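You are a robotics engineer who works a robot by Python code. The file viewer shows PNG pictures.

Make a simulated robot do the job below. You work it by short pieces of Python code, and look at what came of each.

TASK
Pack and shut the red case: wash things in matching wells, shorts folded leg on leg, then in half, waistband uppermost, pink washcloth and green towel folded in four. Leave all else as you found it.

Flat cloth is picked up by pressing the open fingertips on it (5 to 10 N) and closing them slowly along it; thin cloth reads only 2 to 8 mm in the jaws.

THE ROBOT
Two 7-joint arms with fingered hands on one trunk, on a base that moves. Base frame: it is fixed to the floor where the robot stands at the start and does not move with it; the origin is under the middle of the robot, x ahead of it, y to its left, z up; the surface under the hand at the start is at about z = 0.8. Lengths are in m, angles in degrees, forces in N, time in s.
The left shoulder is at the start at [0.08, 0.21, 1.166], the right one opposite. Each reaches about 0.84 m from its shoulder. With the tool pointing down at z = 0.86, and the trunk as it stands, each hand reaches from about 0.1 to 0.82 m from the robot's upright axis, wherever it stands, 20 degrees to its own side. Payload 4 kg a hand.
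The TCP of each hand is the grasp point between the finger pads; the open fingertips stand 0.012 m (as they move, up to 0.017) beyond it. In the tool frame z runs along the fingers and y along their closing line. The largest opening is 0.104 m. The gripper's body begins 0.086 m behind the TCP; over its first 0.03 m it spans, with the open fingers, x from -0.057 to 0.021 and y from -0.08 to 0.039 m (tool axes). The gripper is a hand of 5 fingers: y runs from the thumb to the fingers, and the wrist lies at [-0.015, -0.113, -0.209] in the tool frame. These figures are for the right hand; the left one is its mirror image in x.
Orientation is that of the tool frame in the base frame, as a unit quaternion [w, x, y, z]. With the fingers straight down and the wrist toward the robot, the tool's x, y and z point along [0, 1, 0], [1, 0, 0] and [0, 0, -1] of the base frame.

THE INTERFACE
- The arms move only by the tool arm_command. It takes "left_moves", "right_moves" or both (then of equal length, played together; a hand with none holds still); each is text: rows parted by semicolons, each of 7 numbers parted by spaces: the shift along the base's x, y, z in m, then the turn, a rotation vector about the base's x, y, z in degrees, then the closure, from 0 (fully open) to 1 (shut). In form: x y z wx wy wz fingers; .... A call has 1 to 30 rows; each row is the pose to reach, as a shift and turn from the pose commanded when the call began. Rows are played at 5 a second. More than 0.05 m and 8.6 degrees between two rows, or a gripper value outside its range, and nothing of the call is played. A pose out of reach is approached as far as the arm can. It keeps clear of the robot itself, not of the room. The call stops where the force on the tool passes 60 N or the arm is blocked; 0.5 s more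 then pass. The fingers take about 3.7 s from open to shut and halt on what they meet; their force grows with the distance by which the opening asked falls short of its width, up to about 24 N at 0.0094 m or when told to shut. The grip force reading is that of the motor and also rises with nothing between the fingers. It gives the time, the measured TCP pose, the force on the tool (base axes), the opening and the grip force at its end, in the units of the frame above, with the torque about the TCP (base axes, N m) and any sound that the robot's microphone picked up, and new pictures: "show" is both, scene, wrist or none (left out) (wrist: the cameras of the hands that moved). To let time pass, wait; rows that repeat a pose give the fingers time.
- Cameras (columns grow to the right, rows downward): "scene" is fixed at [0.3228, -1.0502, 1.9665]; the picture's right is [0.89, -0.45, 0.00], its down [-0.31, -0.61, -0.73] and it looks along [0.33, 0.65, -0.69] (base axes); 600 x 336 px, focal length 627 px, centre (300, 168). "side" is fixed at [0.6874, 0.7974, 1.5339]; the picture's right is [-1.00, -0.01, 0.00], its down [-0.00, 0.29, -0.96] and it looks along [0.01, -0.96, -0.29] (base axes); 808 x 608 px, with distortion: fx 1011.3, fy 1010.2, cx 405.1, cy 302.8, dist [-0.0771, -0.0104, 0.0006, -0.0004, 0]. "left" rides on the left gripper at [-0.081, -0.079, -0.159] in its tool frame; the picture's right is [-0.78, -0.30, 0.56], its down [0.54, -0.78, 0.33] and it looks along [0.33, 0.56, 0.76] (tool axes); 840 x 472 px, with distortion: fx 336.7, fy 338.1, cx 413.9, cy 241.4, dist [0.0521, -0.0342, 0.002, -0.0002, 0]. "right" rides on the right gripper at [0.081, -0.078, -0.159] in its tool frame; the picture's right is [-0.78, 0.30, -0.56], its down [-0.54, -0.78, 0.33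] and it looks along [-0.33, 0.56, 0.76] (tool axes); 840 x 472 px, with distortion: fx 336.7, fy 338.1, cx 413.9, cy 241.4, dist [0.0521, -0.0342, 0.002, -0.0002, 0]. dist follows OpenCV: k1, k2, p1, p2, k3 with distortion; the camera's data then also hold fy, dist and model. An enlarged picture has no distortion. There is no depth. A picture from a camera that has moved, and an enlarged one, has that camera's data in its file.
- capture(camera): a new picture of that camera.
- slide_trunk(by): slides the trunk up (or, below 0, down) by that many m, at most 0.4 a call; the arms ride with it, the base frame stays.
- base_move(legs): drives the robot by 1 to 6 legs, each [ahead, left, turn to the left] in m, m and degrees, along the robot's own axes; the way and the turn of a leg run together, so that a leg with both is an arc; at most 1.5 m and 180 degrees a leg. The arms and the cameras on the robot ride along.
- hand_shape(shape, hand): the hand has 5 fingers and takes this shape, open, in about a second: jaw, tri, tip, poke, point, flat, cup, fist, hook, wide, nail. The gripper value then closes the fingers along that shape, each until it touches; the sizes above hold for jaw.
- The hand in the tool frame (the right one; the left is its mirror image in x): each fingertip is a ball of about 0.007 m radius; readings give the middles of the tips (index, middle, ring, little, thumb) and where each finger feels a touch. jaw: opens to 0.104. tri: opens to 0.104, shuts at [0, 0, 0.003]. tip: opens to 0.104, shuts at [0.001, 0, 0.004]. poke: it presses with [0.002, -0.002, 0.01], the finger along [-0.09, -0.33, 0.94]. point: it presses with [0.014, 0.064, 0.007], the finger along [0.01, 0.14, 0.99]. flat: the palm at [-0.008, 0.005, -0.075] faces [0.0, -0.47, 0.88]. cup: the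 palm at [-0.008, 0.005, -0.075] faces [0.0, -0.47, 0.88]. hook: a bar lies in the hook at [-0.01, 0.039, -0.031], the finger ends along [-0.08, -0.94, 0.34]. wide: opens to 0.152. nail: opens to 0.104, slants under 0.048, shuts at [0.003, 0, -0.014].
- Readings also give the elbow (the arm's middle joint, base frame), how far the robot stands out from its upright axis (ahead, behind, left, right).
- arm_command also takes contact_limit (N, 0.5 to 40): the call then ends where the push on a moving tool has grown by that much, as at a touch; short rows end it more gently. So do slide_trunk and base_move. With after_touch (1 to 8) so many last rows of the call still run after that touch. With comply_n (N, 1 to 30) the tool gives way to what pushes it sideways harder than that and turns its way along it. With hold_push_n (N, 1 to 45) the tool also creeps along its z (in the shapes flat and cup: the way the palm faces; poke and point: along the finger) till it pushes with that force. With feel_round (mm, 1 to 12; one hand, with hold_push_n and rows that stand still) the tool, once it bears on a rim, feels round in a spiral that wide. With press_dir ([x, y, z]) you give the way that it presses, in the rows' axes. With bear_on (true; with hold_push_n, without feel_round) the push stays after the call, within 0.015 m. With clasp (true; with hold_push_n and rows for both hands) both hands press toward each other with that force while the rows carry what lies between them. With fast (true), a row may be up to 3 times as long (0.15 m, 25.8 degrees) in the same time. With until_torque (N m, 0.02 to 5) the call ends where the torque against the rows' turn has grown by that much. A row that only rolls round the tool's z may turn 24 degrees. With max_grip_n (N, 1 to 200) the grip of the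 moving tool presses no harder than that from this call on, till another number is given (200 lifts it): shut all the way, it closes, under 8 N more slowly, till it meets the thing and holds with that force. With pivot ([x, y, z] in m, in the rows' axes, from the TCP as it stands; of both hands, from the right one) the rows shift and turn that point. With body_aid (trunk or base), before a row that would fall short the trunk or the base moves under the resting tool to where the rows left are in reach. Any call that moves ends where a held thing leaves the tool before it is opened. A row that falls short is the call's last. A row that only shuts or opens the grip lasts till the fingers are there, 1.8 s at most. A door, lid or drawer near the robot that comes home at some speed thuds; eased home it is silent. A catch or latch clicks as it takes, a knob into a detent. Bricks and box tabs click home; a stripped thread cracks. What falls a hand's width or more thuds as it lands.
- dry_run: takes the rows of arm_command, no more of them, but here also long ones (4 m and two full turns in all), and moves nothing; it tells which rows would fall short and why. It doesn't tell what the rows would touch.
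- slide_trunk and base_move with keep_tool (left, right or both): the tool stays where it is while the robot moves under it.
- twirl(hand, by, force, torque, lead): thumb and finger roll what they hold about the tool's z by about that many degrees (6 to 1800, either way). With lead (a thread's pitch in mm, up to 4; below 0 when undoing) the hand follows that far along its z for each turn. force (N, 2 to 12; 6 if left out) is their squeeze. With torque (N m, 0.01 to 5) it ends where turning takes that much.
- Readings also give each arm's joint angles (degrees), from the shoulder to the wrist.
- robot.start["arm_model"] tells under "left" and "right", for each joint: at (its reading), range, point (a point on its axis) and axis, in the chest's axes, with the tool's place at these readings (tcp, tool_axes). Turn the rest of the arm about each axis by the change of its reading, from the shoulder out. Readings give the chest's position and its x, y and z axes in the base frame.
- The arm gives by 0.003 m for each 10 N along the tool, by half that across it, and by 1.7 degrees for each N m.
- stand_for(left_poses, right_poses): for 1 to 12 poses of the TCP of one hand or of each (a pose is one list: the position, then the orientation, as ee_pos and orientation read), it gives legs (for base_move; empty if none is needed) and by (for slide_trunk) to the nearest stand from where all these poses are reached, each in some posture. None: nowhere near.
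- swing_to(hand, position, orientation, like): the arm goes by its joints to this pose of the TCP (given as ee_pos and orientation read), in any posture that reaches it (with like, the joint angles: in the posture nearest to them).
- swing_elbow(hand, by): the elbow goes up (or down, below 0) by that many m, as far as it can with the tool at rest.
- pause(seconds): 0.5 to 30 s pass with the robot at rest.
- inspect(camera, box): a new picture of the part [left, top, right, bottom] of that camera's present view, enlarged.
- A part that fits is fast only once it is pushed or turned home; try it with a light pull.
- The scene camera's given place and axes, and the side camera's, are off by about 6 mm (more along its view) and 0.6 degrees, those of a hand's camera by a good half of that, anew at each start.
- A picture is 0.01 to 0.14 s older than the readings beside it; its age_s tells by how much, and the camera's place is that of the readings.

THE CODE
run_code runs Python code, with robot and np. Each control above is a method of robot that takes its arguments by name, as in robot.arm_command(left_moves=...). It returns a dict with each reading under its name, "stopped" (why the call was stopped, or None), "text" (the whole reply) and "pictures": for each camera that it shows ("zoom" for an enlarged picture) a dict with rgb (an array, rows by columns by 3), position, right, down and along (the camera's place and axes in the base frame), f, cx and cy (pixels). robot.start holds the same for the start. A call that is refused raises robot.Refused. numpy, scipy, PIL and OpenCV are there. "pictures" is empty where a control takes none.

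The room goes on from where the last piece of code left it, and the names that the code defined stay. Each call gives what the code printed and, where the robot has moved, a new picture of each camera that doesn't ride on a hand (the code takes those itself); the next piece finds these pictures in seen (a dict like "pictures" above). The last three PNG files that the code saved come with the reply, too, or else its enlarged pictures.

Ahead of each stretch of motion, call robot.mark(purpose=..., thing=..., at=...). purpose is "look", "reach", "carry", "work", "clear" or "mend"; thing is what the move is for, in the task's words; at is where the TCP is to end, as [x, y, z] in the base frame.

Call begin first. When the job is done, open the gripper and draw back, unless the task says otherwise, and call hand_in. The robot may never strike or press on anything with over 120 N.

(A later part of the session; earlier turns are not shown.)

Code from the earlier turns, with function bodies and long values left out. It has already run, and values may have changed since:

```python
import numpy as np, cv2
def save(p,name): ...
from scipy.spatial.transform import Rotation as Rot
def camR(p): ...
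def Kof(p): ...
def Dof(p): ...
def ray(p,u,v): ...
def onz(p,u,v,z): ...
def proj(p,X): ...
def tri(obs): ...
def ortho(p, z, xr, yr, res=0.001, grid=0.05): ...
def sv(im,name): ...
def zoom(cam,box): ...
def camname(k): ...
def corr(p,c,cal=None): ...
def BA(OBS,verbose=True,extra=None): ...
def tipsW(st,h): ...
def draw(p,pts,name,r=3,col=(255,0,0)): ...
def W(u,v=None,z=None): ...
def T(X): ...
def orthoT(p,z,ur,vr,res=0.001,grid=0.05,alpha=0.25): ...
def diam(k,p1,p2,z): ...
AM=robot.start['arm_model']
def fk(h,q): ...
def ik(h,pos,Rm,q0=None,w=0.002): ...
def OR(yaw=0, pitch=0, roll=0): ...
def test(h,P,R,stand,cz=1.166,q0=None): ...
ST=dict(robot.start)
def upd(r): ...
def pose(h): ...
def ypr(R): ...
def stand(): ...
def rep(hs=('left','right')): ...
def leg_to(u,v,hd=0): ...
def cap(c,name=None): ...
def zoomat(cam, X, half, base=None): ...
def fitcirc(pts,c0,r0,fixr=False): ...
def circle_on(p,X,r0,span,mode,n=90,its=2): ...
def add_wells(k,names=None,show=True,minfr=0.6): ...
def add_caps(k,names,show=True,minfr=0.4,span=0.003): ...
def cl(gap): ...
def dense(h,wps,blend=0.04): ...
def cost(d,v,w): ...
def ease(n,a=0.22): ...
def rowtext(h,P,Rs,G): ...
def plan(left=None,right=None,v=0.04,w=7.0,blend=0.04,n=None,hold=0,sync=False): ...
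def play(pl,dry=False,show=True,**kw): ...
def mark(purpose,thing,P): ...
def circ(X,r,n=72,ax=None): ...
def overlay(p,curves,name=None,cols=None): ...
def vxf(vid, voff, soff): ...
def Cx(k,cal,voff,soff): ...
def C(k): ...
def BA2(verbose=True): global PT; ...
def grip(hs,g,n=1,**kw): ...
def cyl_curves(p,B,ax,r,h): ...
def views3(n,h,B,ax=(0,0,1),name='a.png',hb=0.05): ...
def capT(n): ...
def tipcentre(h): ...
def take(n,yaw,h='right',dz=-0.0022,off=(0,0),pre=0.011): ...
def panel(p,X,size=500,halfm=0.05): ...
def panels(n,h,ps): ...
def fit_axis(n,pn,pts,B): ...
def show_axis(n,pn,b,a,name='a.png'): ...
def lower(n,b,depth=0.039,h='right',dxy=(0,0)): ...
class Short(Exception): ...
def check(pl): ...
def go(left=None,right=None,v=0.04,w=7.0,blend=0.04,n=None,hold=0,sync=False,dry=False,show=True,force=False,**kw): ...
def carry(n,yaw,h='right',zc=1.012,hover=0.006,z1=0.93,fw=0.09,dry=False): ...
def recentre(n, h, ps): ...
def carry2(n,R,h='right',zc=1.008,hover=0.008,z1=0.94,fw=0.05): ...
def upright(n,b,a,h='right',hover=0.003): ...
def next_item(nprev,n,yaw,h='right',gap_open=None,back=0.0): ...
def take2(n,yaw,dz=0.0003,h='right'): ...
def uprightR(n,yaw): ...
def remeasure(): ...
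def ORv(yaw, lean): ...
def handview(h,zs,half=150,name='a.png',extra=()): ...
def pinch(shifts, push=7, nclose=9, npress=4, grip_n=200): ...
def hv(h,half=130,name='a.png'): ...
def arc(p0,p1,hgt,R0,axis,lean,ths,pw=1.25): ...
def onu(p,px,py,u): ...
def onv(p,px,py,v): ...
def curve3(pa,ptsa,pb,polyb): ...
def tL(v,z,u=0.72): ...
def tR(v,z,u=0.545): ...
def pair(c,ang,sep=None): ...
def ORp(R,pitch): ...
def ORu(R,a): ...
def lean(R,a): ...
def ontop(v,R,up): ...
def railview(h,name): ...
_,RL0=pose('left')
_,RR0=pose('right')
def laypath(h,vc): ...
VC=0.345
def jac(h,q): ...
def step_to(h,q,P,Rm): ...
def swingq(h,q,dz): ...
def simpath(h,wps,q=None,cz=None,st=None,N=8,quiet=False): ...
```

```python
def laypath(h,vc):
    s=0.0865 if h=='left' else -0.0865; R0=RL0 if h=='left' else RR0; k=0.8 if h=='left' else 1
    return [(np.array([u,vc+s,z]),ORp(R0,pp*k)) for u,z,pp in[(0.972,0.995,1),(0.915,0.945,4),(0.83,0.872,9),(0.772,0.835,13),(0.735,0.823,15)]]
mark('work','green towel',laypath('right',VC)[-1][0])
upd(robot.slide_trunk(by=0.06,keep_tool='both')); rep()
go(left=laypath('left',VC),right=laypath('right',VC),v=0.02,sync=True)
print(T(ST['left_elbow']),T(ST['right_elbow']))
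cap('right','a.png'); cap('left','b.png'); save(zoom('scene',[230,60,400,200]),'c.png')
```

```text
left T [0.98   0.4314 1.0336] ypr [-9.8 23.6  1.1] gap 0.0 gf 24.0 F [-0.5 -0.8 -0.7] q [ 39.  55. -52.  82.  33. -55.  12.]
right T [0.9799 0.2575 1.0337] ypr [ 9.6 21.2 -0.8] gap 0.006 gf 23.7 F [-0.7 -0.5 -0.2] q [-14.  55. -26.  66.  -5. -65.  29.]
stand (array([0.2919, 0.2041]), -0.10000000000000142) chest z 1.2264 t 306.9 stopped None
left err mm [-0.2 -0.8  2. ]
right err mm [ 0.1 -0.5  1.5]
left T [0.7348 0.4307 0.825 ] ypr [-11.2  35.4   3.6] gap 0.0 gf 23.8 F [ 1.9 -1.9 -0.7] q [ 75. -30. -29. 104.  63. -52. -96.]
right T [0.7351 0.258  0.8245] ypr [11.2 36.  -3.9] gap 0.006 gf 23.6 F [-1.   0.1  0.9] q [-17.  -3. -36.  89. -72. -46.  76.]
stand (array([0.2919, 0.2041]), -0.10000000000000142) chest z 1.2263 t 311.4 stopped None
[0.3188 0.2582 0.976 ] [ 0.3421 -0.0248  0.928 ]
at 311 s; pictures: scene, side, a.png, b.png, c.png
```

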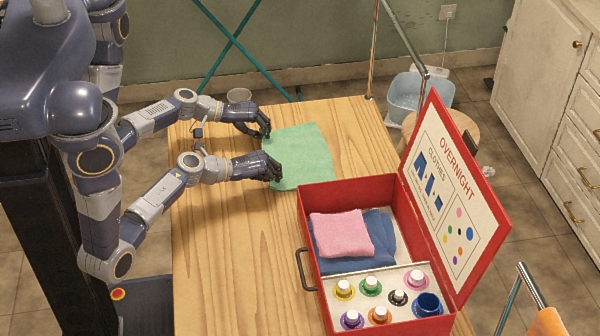

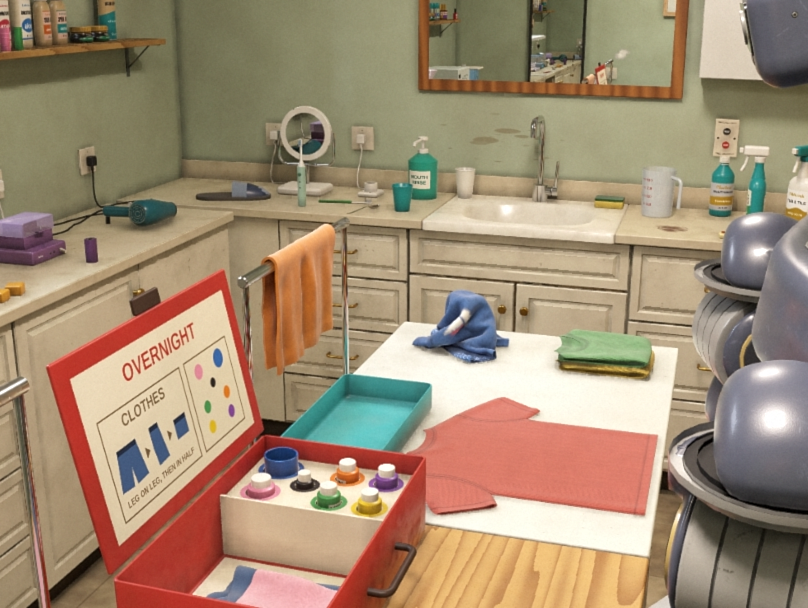

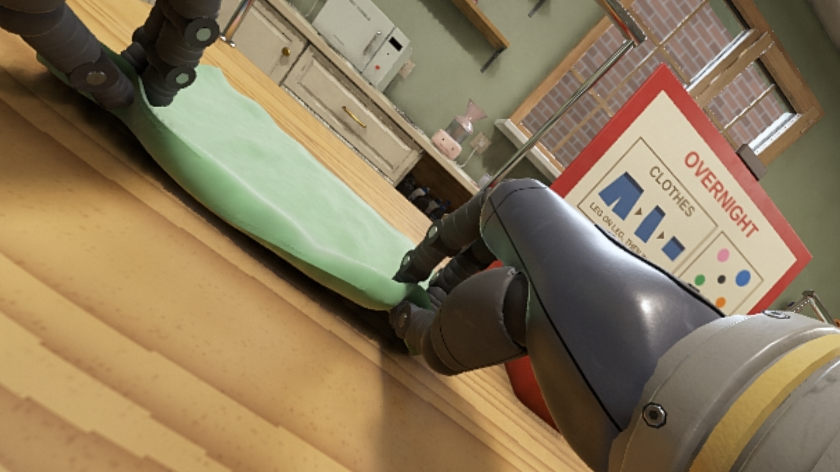

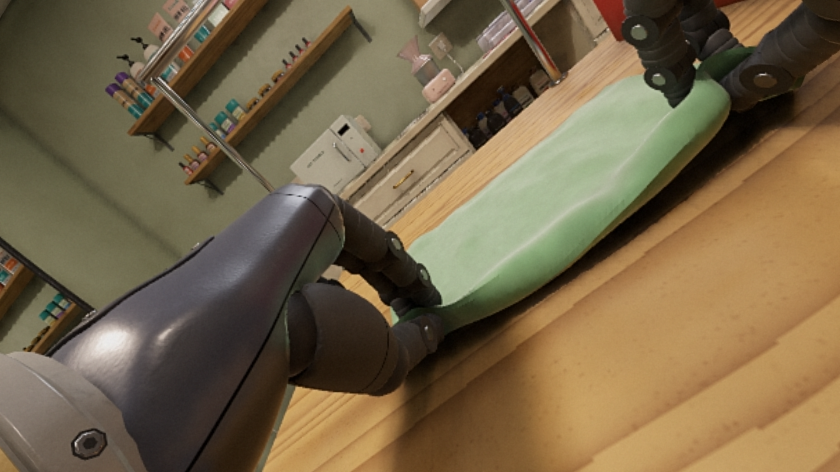

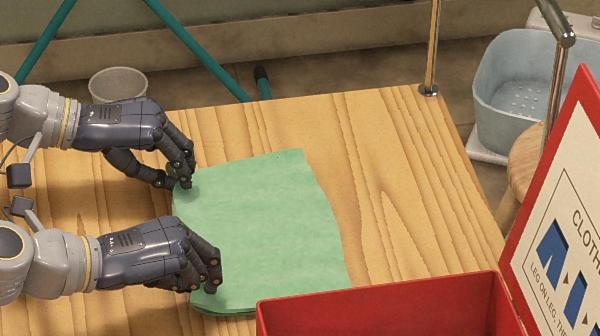

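```python
p=corr(zoom('scene',[255,110,345,200]),'scene'); save(p,'a.png')
im=orthoT(p,0.808,(0.68,0.98),(0.18,0.52),0.0005); sv(im,'b.png')
```

```text
at 311 s; pictures: a.png, b.png
```

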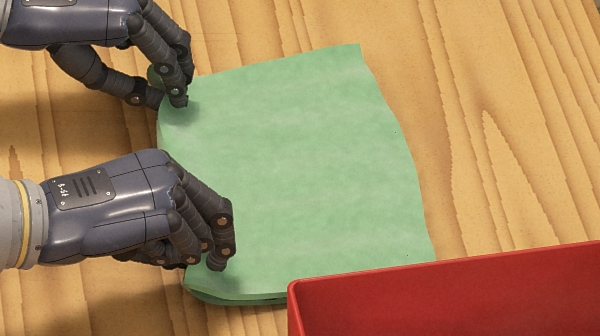

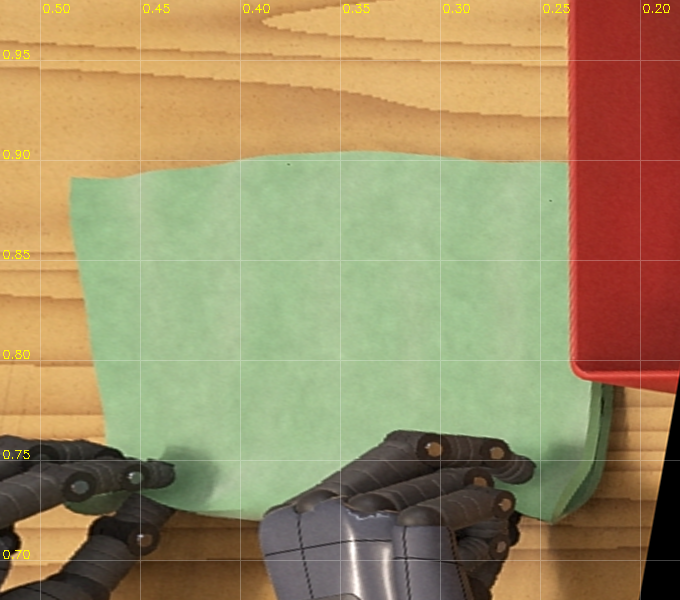

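```python
pL,RL=pose('left'); pR,RR_=pose('right')
g=cl(0.052)
mark('clear','green towel',pR+[-0.012,0,0.05])
go(left=[(pL+[-0.002,0,0.011],RL,g)],right=[(pR+[-0.002,0,0.011],RR_,g)],n=8,show=False)
go(left=[(pL+[-0.012,0.003,0.05],ORp(RL,-14),g)],right=[(pR+[-0.006,0.003,0.05],ORp(RR_,-14),g)],v=0.015)
p=corr(zoom('scene',[255,110,345,200]),'scene'); save(p,'a.png')
sv(orthoT(p,0.808,(0.68,0.98),(0.18,0.52),0.0005),'b.png'); cap('left','c.png')
```

```text
left err mm [-0.3 -0.2  0.1]
right err mm [-0.7 -0.6  0.4]
left T [0.7225 0.4336 0.8751] ypr [-9.9 21.7  0.8] gap 0.0488 gf 0.0 F [ 0.9 -0.  -0.2] q [ 78. -26. -42. 119.  31. -63. -60.]
right T [0.7284 0.2604 0.8749] ypr [ 9.4 22.2 -0.7] gap 0.0504 gf 0.0 F [-0.1 -1.1 -1.7] q [-17.   5. -36. 102. -40. -64.  49.]
stand (array([0.2919, 0.2041]), -0.10000000000000142) chest z 1.2262 t 316.1 stopped None
at 316 s; pictures: scene, side, a.png, b.png, c.png
```

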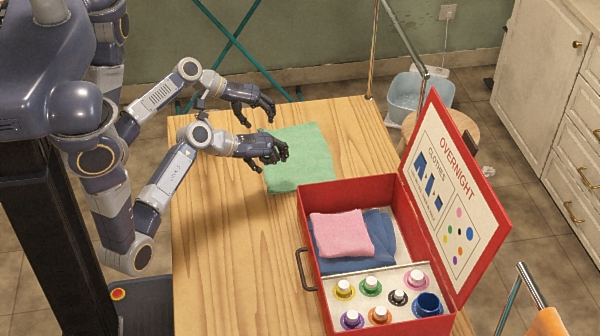

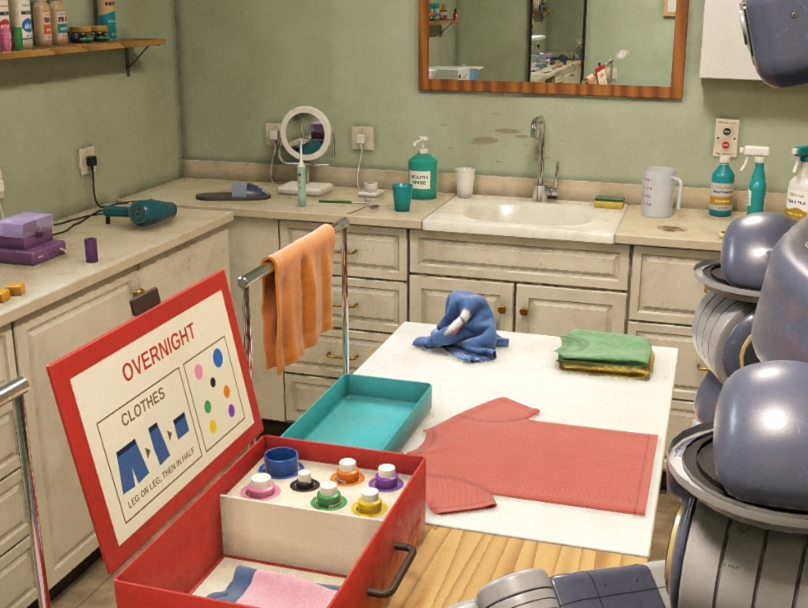

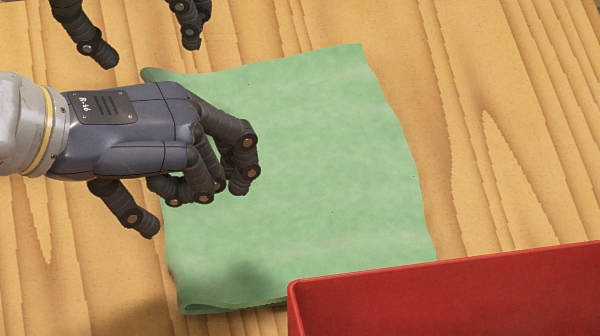

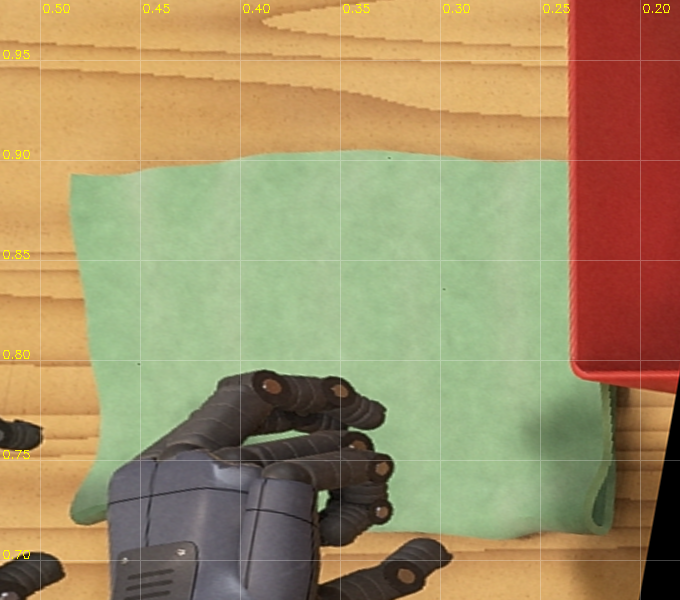

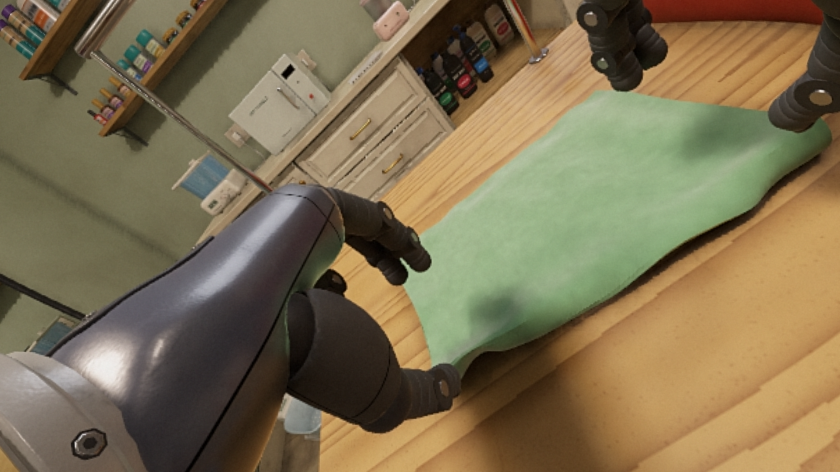

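```python
pl=corr(cap('left','t.png'),'left'); pr=corr(cap('right','c.png'),'right')
a=orthoT(pl,0.81,(0.68,0.94),(0.18,0.52),0.0005); b=orthoT(pr,0.81,(0.68,0.94),(0.18,0.52),0.0005)
sv(a,'a.png'); sv(b,'b.png'); save(pr,'c.png')
```

```text
at 316 s; pictures: a.png, b.png, c.png
```

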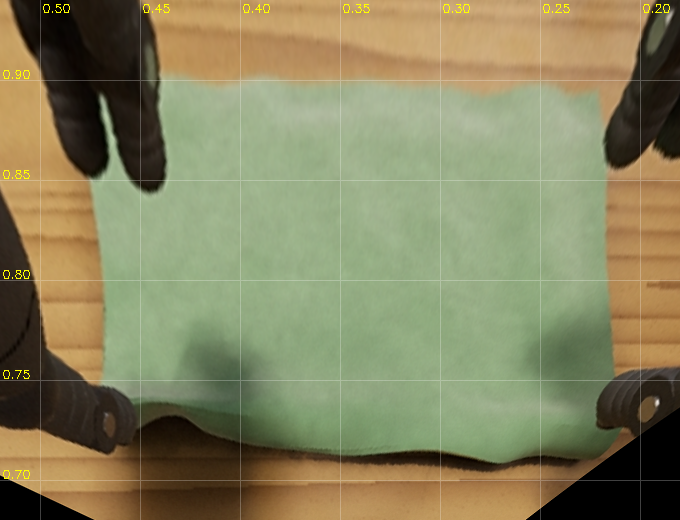

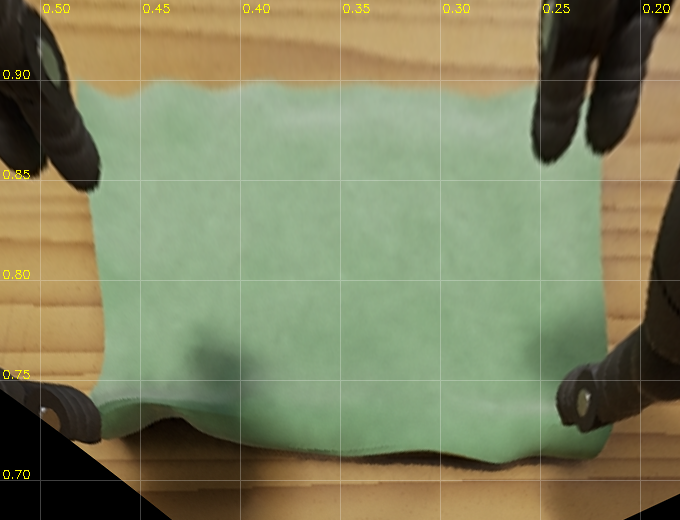

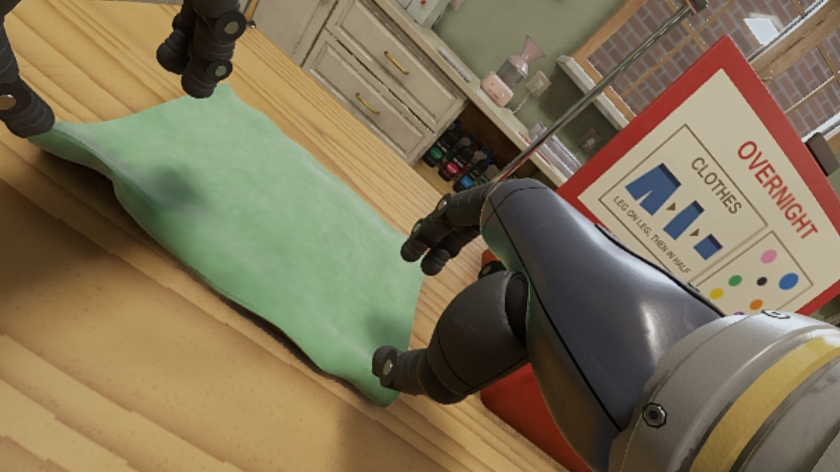

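```python
from scipy.spatial.distance import cdist
def handpts(h):
    s=1 if h=='right' else -1
    g=np.array([[x,y,z] for x in np.linspace(-0.058,0.024,6) for y in np.linspace(-0.07,0.06,9) for z in np.linspace(-0.129,0.008,8)])
    g=g[~((g[:,0]<-0.02)&((g[:,2]>-0.045)|((g[:,1]<-0.01)&(g[:,2]>-0.07))))]
    cam=np.array([0.081,-0.078,-0.159])+np.array([[a,b,c] for a in(-.02,.02) for b in(-.02,.02) for c in(-.02,.02)])
    wr=np.array([np.array([-0.015,-0.04,-0.12])+t*np.array([0,-0.073,-0.089])+0.045*np.array([np.cos(a),np.sin(a)*0.77,-np.sin(a)*0.63]) for t in np.linspace(0,1.3,6) for a in np.linspace(0,6.28,9)])
    return np.r_[g,cam,wr]*[s,1,1]
HP={h:handpts(h) for h in('left','right')}
def clear2(pl):
    return np.round([cdist(PL+HP['left']@RL.T,PR+HP['right']@RR.T).min() for PL,RL,PR,RR in zip(pl['left'][0],pl['left'][1],pl['right'][0],pl['right'][1])],3)
S=(0.34,0.2); cz=1.226
NE=np.array([0.742,0.340,0.823]); FA=np.array([0.866,0.348,0.823]); RNE=OR(-86); RFA=OR(88)
test('left',NE-[0,0,0.012],RNE,S,cz); test('right',FA-[0,0,0.012],RFA,S,cz)
for v,z in[(0.215,0.985),(0.065,0.94),(-0.015,0.875)]:
    test('left',[0.826,v,z],OR(-90),S,cz); test('right',[0.95,v,z],OR(84),S,cz)
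```

```text
left [0.742 0.34  0.811] q [ 64.  48. -96.  91.  80. -67. -63.] err 0.000 0.0 elbow [0.5  0.62 1.03] wrist [0.75 0.45 1.02]
right [0.866 0.348 0.811] q [-12.  57. -56.  35.  76. -58. -59.] err 0.000 0.0 elbow [0.66 0.03 1.06] wrist [0.88 0.23 1.02]
left [0.826 0.215 0.985] q [ 27.  70. -72.  80.  91. -76. -43.] err 0.000 0.0 elbow [0.66 0.55 1.12] wrist [0.84 0.33 1.19]
right [0.95  0.215 0.985] q [  6.  75. -57.  41.  86. -78. -57.] err 0.000 0.0 elbow [ 0.7  -0.05  1.14] wrist [0.95 0.1  1.19]
left [0.826 0.065 0.94 ] q [  1.  66. -68.  63.  81. -67. -37.] err 0.000 0.0 elbow [0.69 0.43 1.1 ] wrist [0.84 0.18 1.15]
right [0.95  0.065 0.94 ] q [ 23.  70. -61.  43.  90. -82. -72.] err 0.000 0.0 elbow [ 0.67 -0.13  1.12] wrist [ 0.95 -0.05  1.15]
left [ 0.826 -0.015  0.875] q [-17.  64. -62.  42.  77. -59. -44.] err 0.000 0.0 elbow [0.68 0.35 1.08] wrist [0.84 0.1  1.08]
right [ 0.95  -0.015  0.875] q [ 26.  66. -57.  31.  88. -83. -89.] err 0.000 0.0 elbow [ 0.65 -0.14  1.1 ] wrist [ 0.95 -0.13  1.08]
at 316 s; pictures: none, as the robot has not moved
```

```python
NE=np.array([0.745,0.340,0.823]); FA=np.array([0.862,0.348,0.823]); SEP=float(np.linalg.norm(FA-NE))
mark('reach','green towel',FA)
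upd(robot.base_move(legs=[leg_to(0.342,0.200)])); rep()
print(T(ST['left_elbow']),T(ST['right_elbow']))
g=cl(0.054)
wl=[(np.array([0.755,0.425,0.885]),OR(-35,12),g),(np.array([0.745,0.385,0.875]),OR(-70,3),g),(NE+[0,0,0.022],RNE,g)]
wr=[(np.array([0.83,0.28,0.885]),OR(35,10),g),(np.array([0.86,0.315,0.875]),OR(68,3),g),(FA+[0,0,0.022],RFA,g)]
pl=plan(wl,wr,v=0.03,w=6.5,sync=True); print(clear2(pl)); print(check(pl))
simpath('left',wl,N=6); simpath('right',wr,N=6)
```

```text
left T [0.7728 0.4303 0.875 ] ypr [-9.7 21.7  0.9] gap 0.0488 gf 0.1 F [ 0.1 -0.8  0.9] q [ 78. -26. -42. 119.  31. -63. -60.]
right T [0.779  0.2574 0.8744] ypr [ 9.6 22.2 -0.7] gap 0.0504 gf 0.2 F [-1.6  0.5 -0.6] q [-17.   5. -36. 102. -40. -64.  49.]
stand (array([0.343 , 0.2006]), 0.0) chest z 1.2262 t 317.7 stopped None
[0.3784 0.2717 0.964 ] [ 0.4336 -0.0165  0.926 ]
[0.016 0.029 0.047 0.066 0.071 0.068 0.065 0.06  0.046 0.034 0.026 0.021 0.016 0.011 0.01  0.011]
(True, 'every row is in reach')
  left [0.773 0.43  0.875] [ 78. -26. -42. 119.  30. -63. -60.] elb [0.378 0.275 0.962] wr [0.59 0.47 1.03]
  left [0.762 0.427 0.881] [ 78. -11. -46. 117.  36. -79. -57.] elb [0.392 0.346 0.934] wr [0.62 0.51 1.05]
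  left [0.753 0.417 0.883] [ 75.   4. -50. 112.  45. -90. -56.] elb [0.408 0.423 0.926] wr [0.65 0.53 1.07]
  left [0.747 0.393 0.876] [ 67.  17. -55. 105.  54. -95. -60.] elb [0.436 0.488 0.936] wr [0.7  0.52 1.08]
  left [0.745 0.367 0.863] [ 60.  22. -58. 100.  57. -96. -64.] elb [0.458 0.51  0.944] wr [0.73 0.49 1.07]
  left [0.745 0.34  0.845] [ 53.  25. -60.  95.  58. -94. -68.] elb [0.477 0.517 0.95 ] wr [0.75 0.45 1.05]
  right [0.779 0.257 0.874] [-17.   5. -36. 101. -40. -63.  49.] elb [ 0.434 -0.017  0.927] wr [0.6  0.21 1.03]
  right [0.81  0.271 0.881] [-11.  14. -33.  99. -11. -62.  22.] elb [ 0.478 -0.008  0.932] wr [0.67 0.19 1.05]
  right [0.835 0.288 0.882] [ -7.  26. -32.  89.  14. -65.   0.] elb [ 0.536 -0.005  0.949] wr [0.74 0.18 1.07]
  right [0.853 0.308 0.876] [ -7.  37. -33.  74.  35. -67. -23.] elb [0.589 0.001 0.978] wr [0.8  0.19 1.08]
  right [0.861 0.328 0.863] [-11.  46. -33.  59.  47. -68. -40.] elb [0.621 0.018 1.005] wr [0.85 0.21 1.07]
  right [0.862 0.348 0.845] [-16.  52. -33.  44.  55. -68. -56.] elb [0.642 0.044 1.03 ] wr [0.87 0.23 1.05]
at 318 s; pictures: scene, side
```

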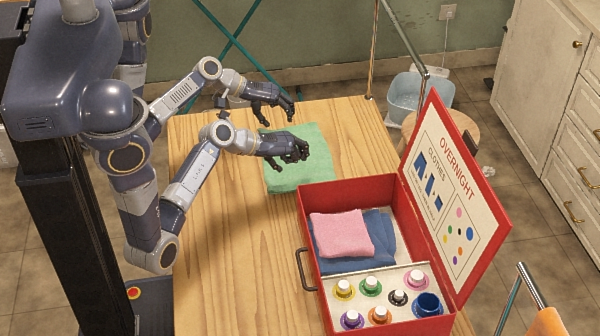

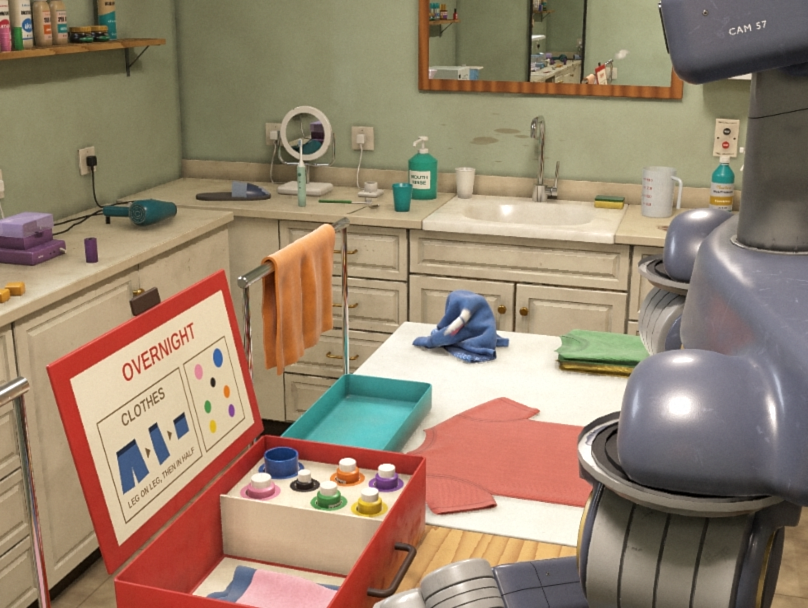

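```python
play(pl)
pl_=corr(cap('left','a.png'),'left'); pr_=corr(cap('right','t.png'),'right')
def drawT(im,pts,ur,vr,res,col=(255,0,0)):
    for P in pts: cv2.circle(im,(int((vr[1]-P[1])/res),int((ur[1]-P[0])/res)),5,col,2)
    return im
ur,vr=(0.68,0.94),(0.18,0.52)
sv(np.vstack([drawT(orthoT(p_,0.81,ur,vr,0.0006),[NE,FA],ur,vr,0.0006) for p_ in(pl_,pr_)]),'b.png'); save(pr_,'c.png')
```

```text
left err mm [ 0.5 -0.6 -0.5]
right err mm [ 0.1 -0.2  0. ]
left T [0.7455 0.3394 0.8445] ypr [-86.   -0.1  -0. ] gap 0.0532 gf 0.1 F [0.6 0.6 0.8] q [ 53.  24. -60.  96.  57. -95. -68.]
right T [0.8621 0.3478 0.845 ] ypr [87.9  0.2  0.2] gap 0.0532 gf 0.0 F [-1.9  0.2 -0.1] q [-16.  51. -32.  46.  54. -69. -55.]
stand (array([0.3429, 0.2005]), 0.0) chest z 1.2266 t 321.8 stopped None
at 322 s; pictures: scene, side, t.png, b.png, c.png
```

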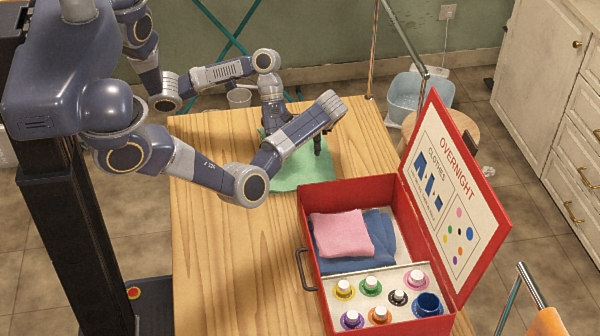

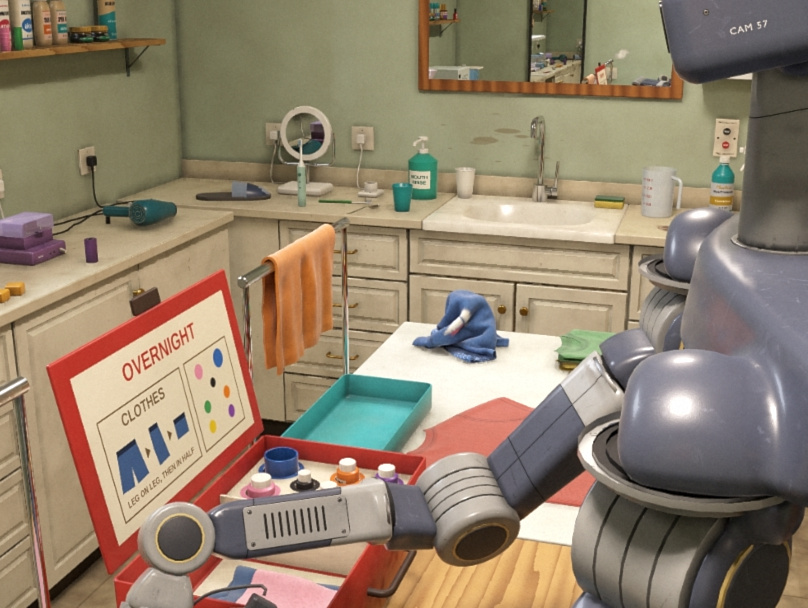

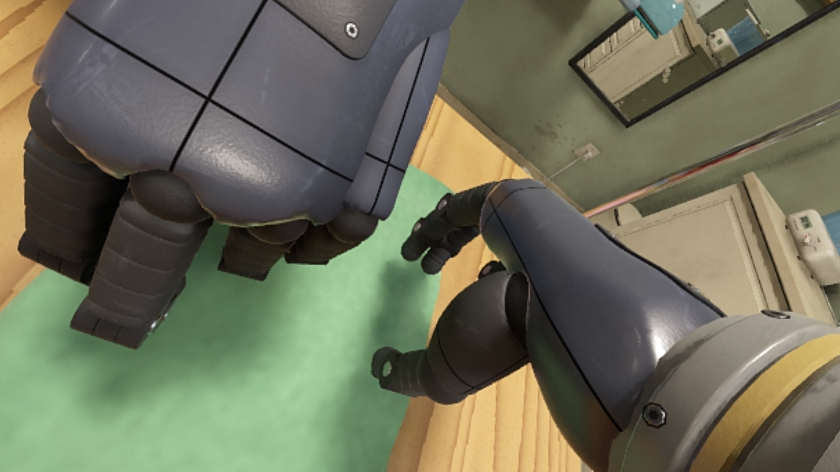

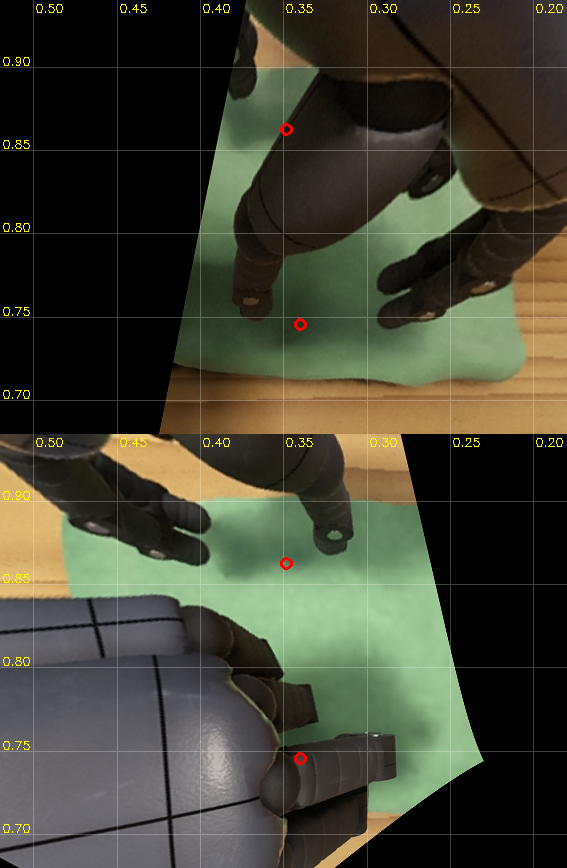

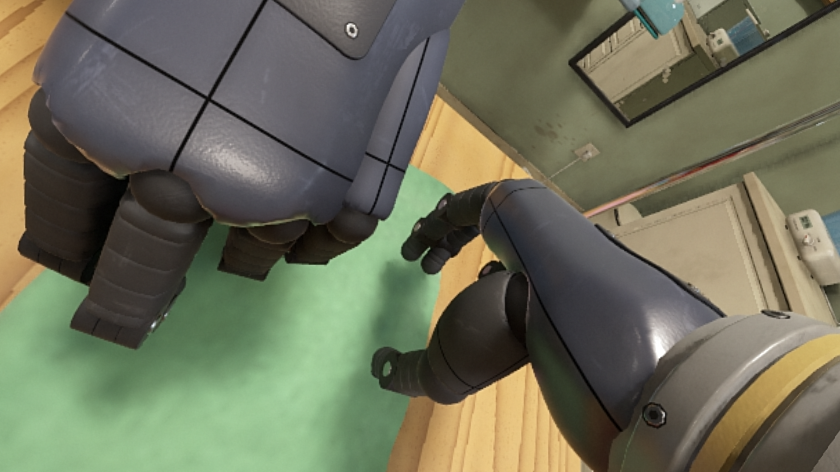

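```python
go(left=[(NE+[0,0,0.002],RNE)],right=[(FA+[0,0,0.002],RFA)],v=0.008)
r=pinch({'left':[0,0,0],'right':[0,0,0]},push=8,nclose=12)
print(ST['left_fingertips'],ST['right_fingertips'],T(ST['right_elbow']))
save(corr(zoomat('left',W(pose('left')[0]),150),'left'),'a.png'); save(corr(zoomat('right',W(pose('right')[0]),150),'right'),'b.png'); save(zoom('scene',[255,110,345,200]),'c.png')
```

```text
left err mm [-0.5  0.2  0.1]
right err mm [ 0.7 -0.6 -0.5]
left T [0.7445 0.3402 0.8251] ypr [-86.   -0.1  -0.1] gap 0.0532 gf 0.1 F [1.7 0.7 0.7] q [ 54.  22. -60.  94.  55. -94. -71.]
right T [0.8627 0.3474 0.8245] ypr [87.9  0.  -0.2] gap 0.0532 gf 0.0 F [-1.1  1.6  0.7] q [-16.  50. -32.  43.  54. -66. -57.]
stand (array([0.3429, 0.2005]), 0.0) chest z 1.2266 t 322.9 stopped None
left T [0.7452 0.3394 0.8158] ypr [-86.    0.3   0.2] gap 0.008 gf 24.7 F [ 4.7 -0.9  8.2] q [ 55.  21. -60.  92.  55. -92. -73.]
right T [0.8623 0.3493 0.8155] ypr [87.9  0.5 -0.3] gap 0.012 gf 24.2 F [-2.2  1.3  7.8] q [-17.  50. -31.  41.  55. -65. -59.]
stand (array([0.3429, 0.2005]), 0.0) chest z 1.2266 t 330.2 stopped None
['left_mean force: [0.52, -0.24, 6.62]', 'right_mean force: [-1.7, 1.78, 6.96]']
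[[-0.0077, 0.0106, 0.0026], [0.0079, 0.0105, 0.0035], [0.0242, -0.0047, -0.0653], [0.0369, -0.0065, -0.0705], [-0.0002, -0.0079, 0.002]] [[0.0079, 0.0132, 0.0038], [-0.0078, 0.0122, 0.003], [-0.025, -0.005, -0.0661], [-0.0372, -0.0064, -0.0712], [0.0013, -0.0065, 0.0016]] [0.635  0.0463 1.021 ]
at 330 s; pictures: scene, side, a.png, b.png, c.png
```

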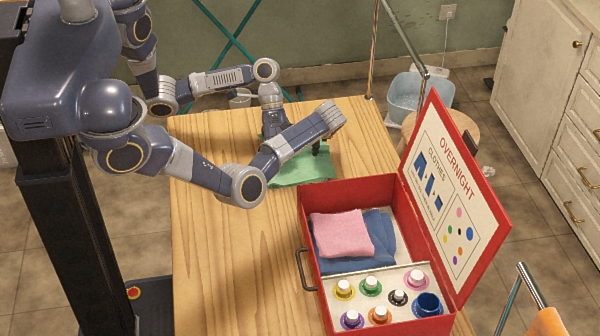

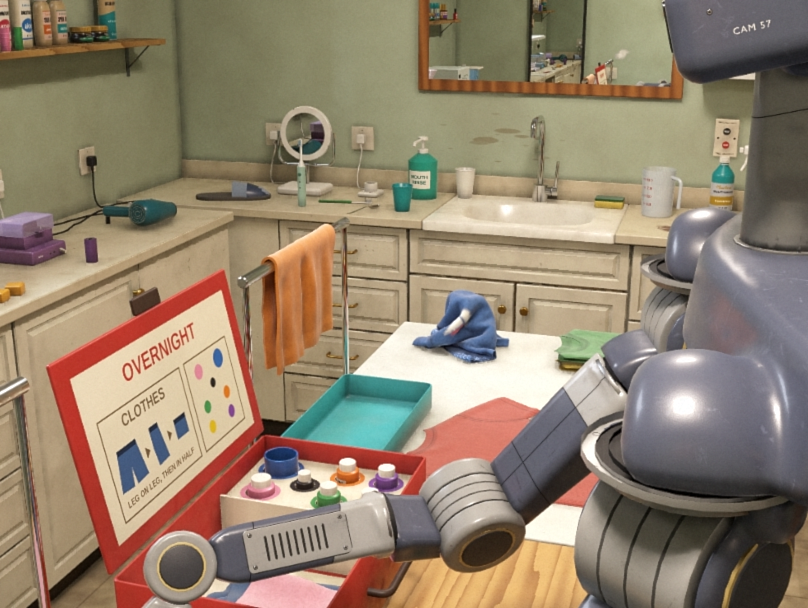

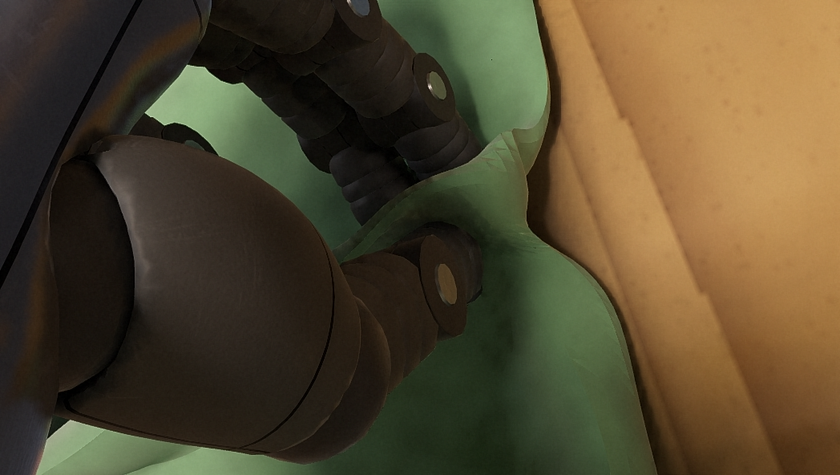

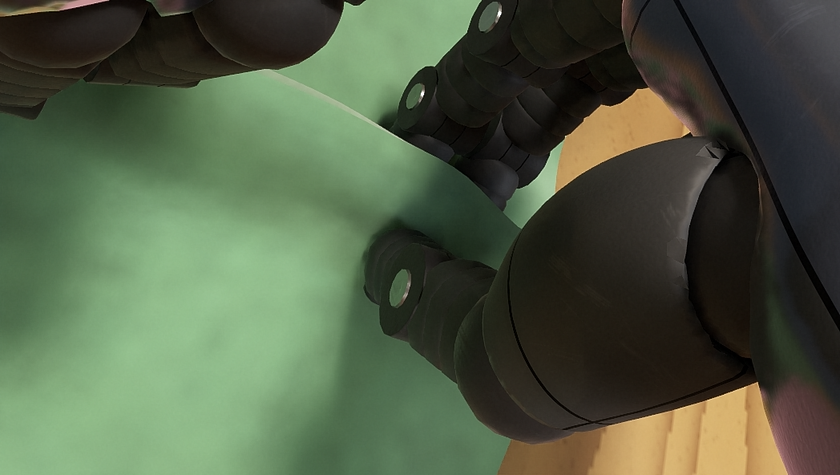

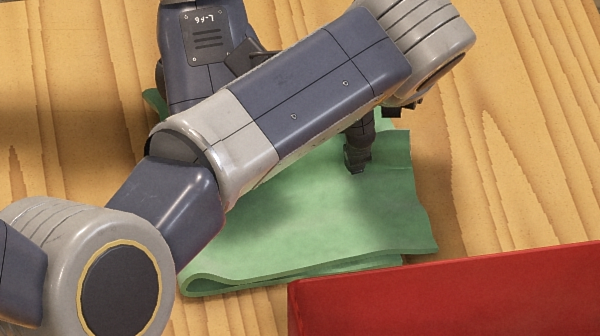

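```python
p=corr(zoom('scene',[255,130,345,200]),'scene')
sv(orthoT(p,0.806,(0.68,0.94),(0.18,0.52),0.0005),'b.png'); cap('right','a.png'); cap('left','c.png')
```

```text
at 330 s; pictures: b.png, a.png, c.png
```

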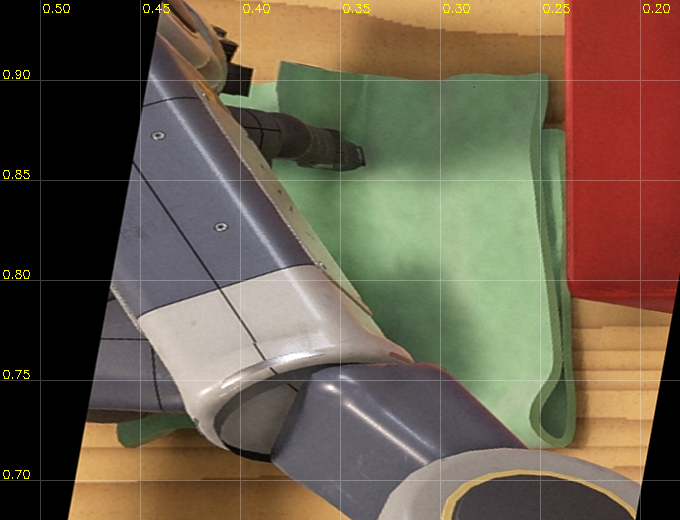

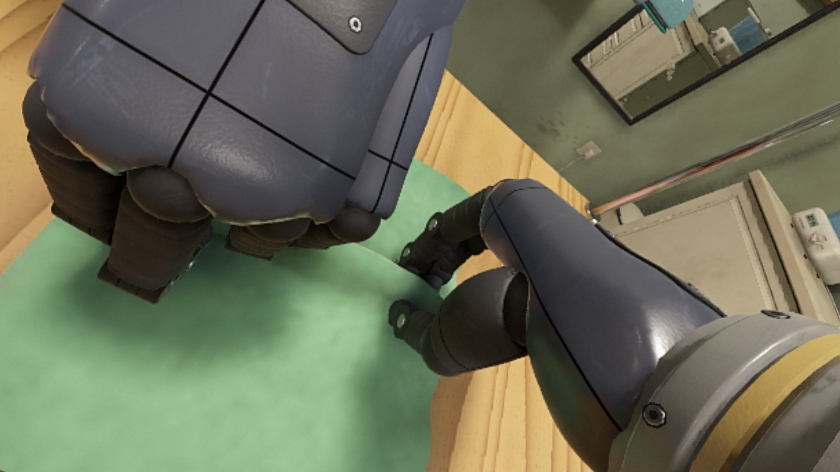

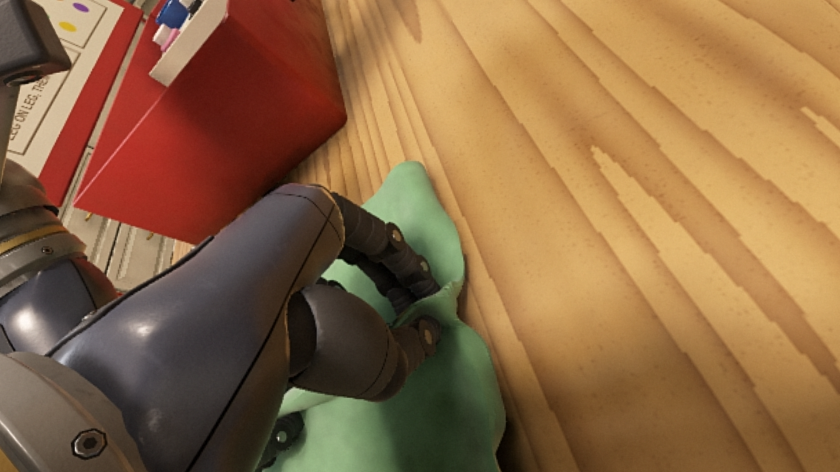

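```python
SEP=0.116
n1,f1=pair([0.8035,0.344,0.87],4); n2,f2=pair([0.81,0.335,0.965],4); n3,f3=pair([0.882,0.225,0.99],0)
mark('work','green towel',f3)
wl=[(n1,RNE),(n2,RNE),(n3,OR(-90))]; wr=[(f1,RFA),(f2,RFA),(f3,OR(84))]
pl=plan(wl,wr,v=0.018,sync=True); print(clear2(pl)); print(check(pl))
play(pl)
print(T(ST['left_elbow']),T(ST['right_elbow']))
cap('right','a.png'); cap('left','b.png'); save(zoom('scene',[270,90,420,230]),'c.png')
```

```text
[0.009 0.01  0.01  0.01  0.011 0.011 0.011 0.011 0.011 0.011 0.011 0.011 0.011 0.011 0.011 0.011 0.011 0.011 0.011]
(True, 'every row is in reach')
left err mm [-0.   0.2 -3.4]
right err mm [ 0.6 -2.3 -4.8]
left T [0.824  0.2252 0.9866] ypr [-90.1  -0.2  -0.3] gap 0.0056 gf 24.2 F [1.1 1.2 1.2] q [ 19.  54. -47.  83.  72. -94. -44.]
right T [0.9406 0.2227 0.9852] ypr [84.4 -0.4  0.3] gap 0.0084 gf 23.7 F [-2.3  2.8 -1.5] q [ -3.  65. -26.  48.  56. -90. -57.]
stand (array([0.3429, 0.2005]), 0.0) chest z 1.2261 t 334.5 stopped None
[0.6403 0.5037 1.041 ] [ 0.6874 -0.0039  1.084 ]
at 335 s; pictures: scene, side, a.png, b.png, c.png
```

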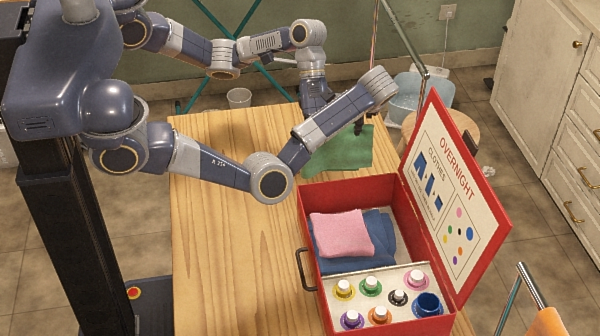

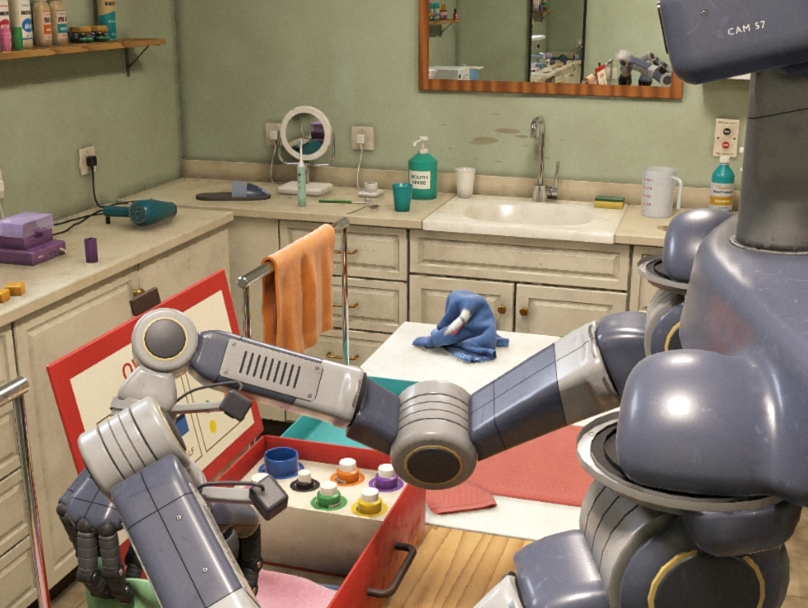

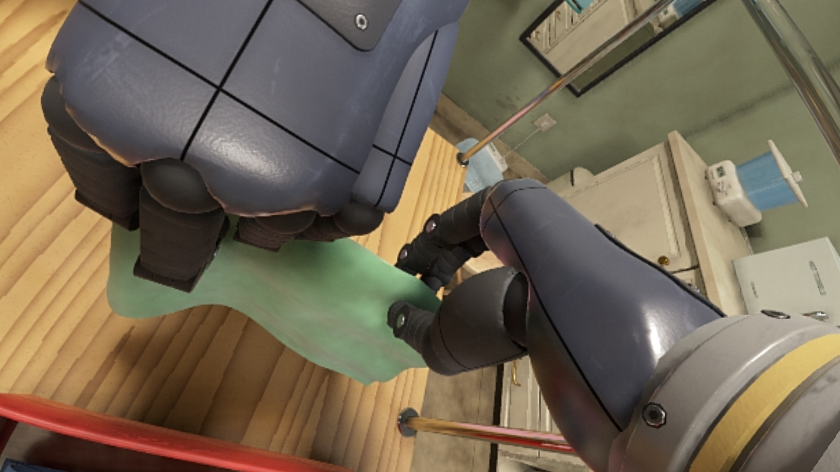

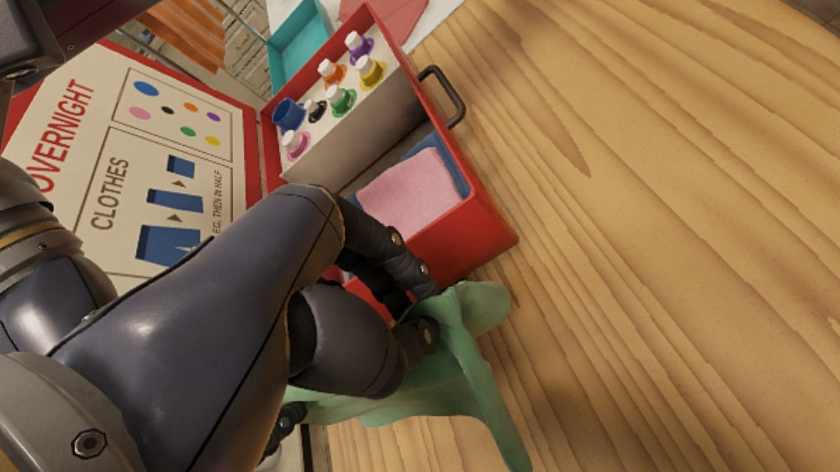

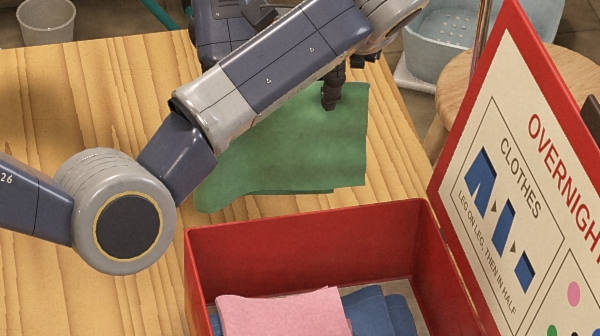

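```python
PLc=corr(cap('left','t.png'),'left'); PRc=corr(cap('right','t.png'),'right'); PS=corr(zoom('scene',[290,115,390,185]),'scene'); save(PS,'a.png')
zl=corr(zoom('left',[330,250,630,472]),'left'); save(zl,'b.png'); zr=corr(zoom('right',[80,200,480,420]),'right'); save(zr,'c.png')
```

```text
at 336 s; pictures: a.png, b.png, c.png
```

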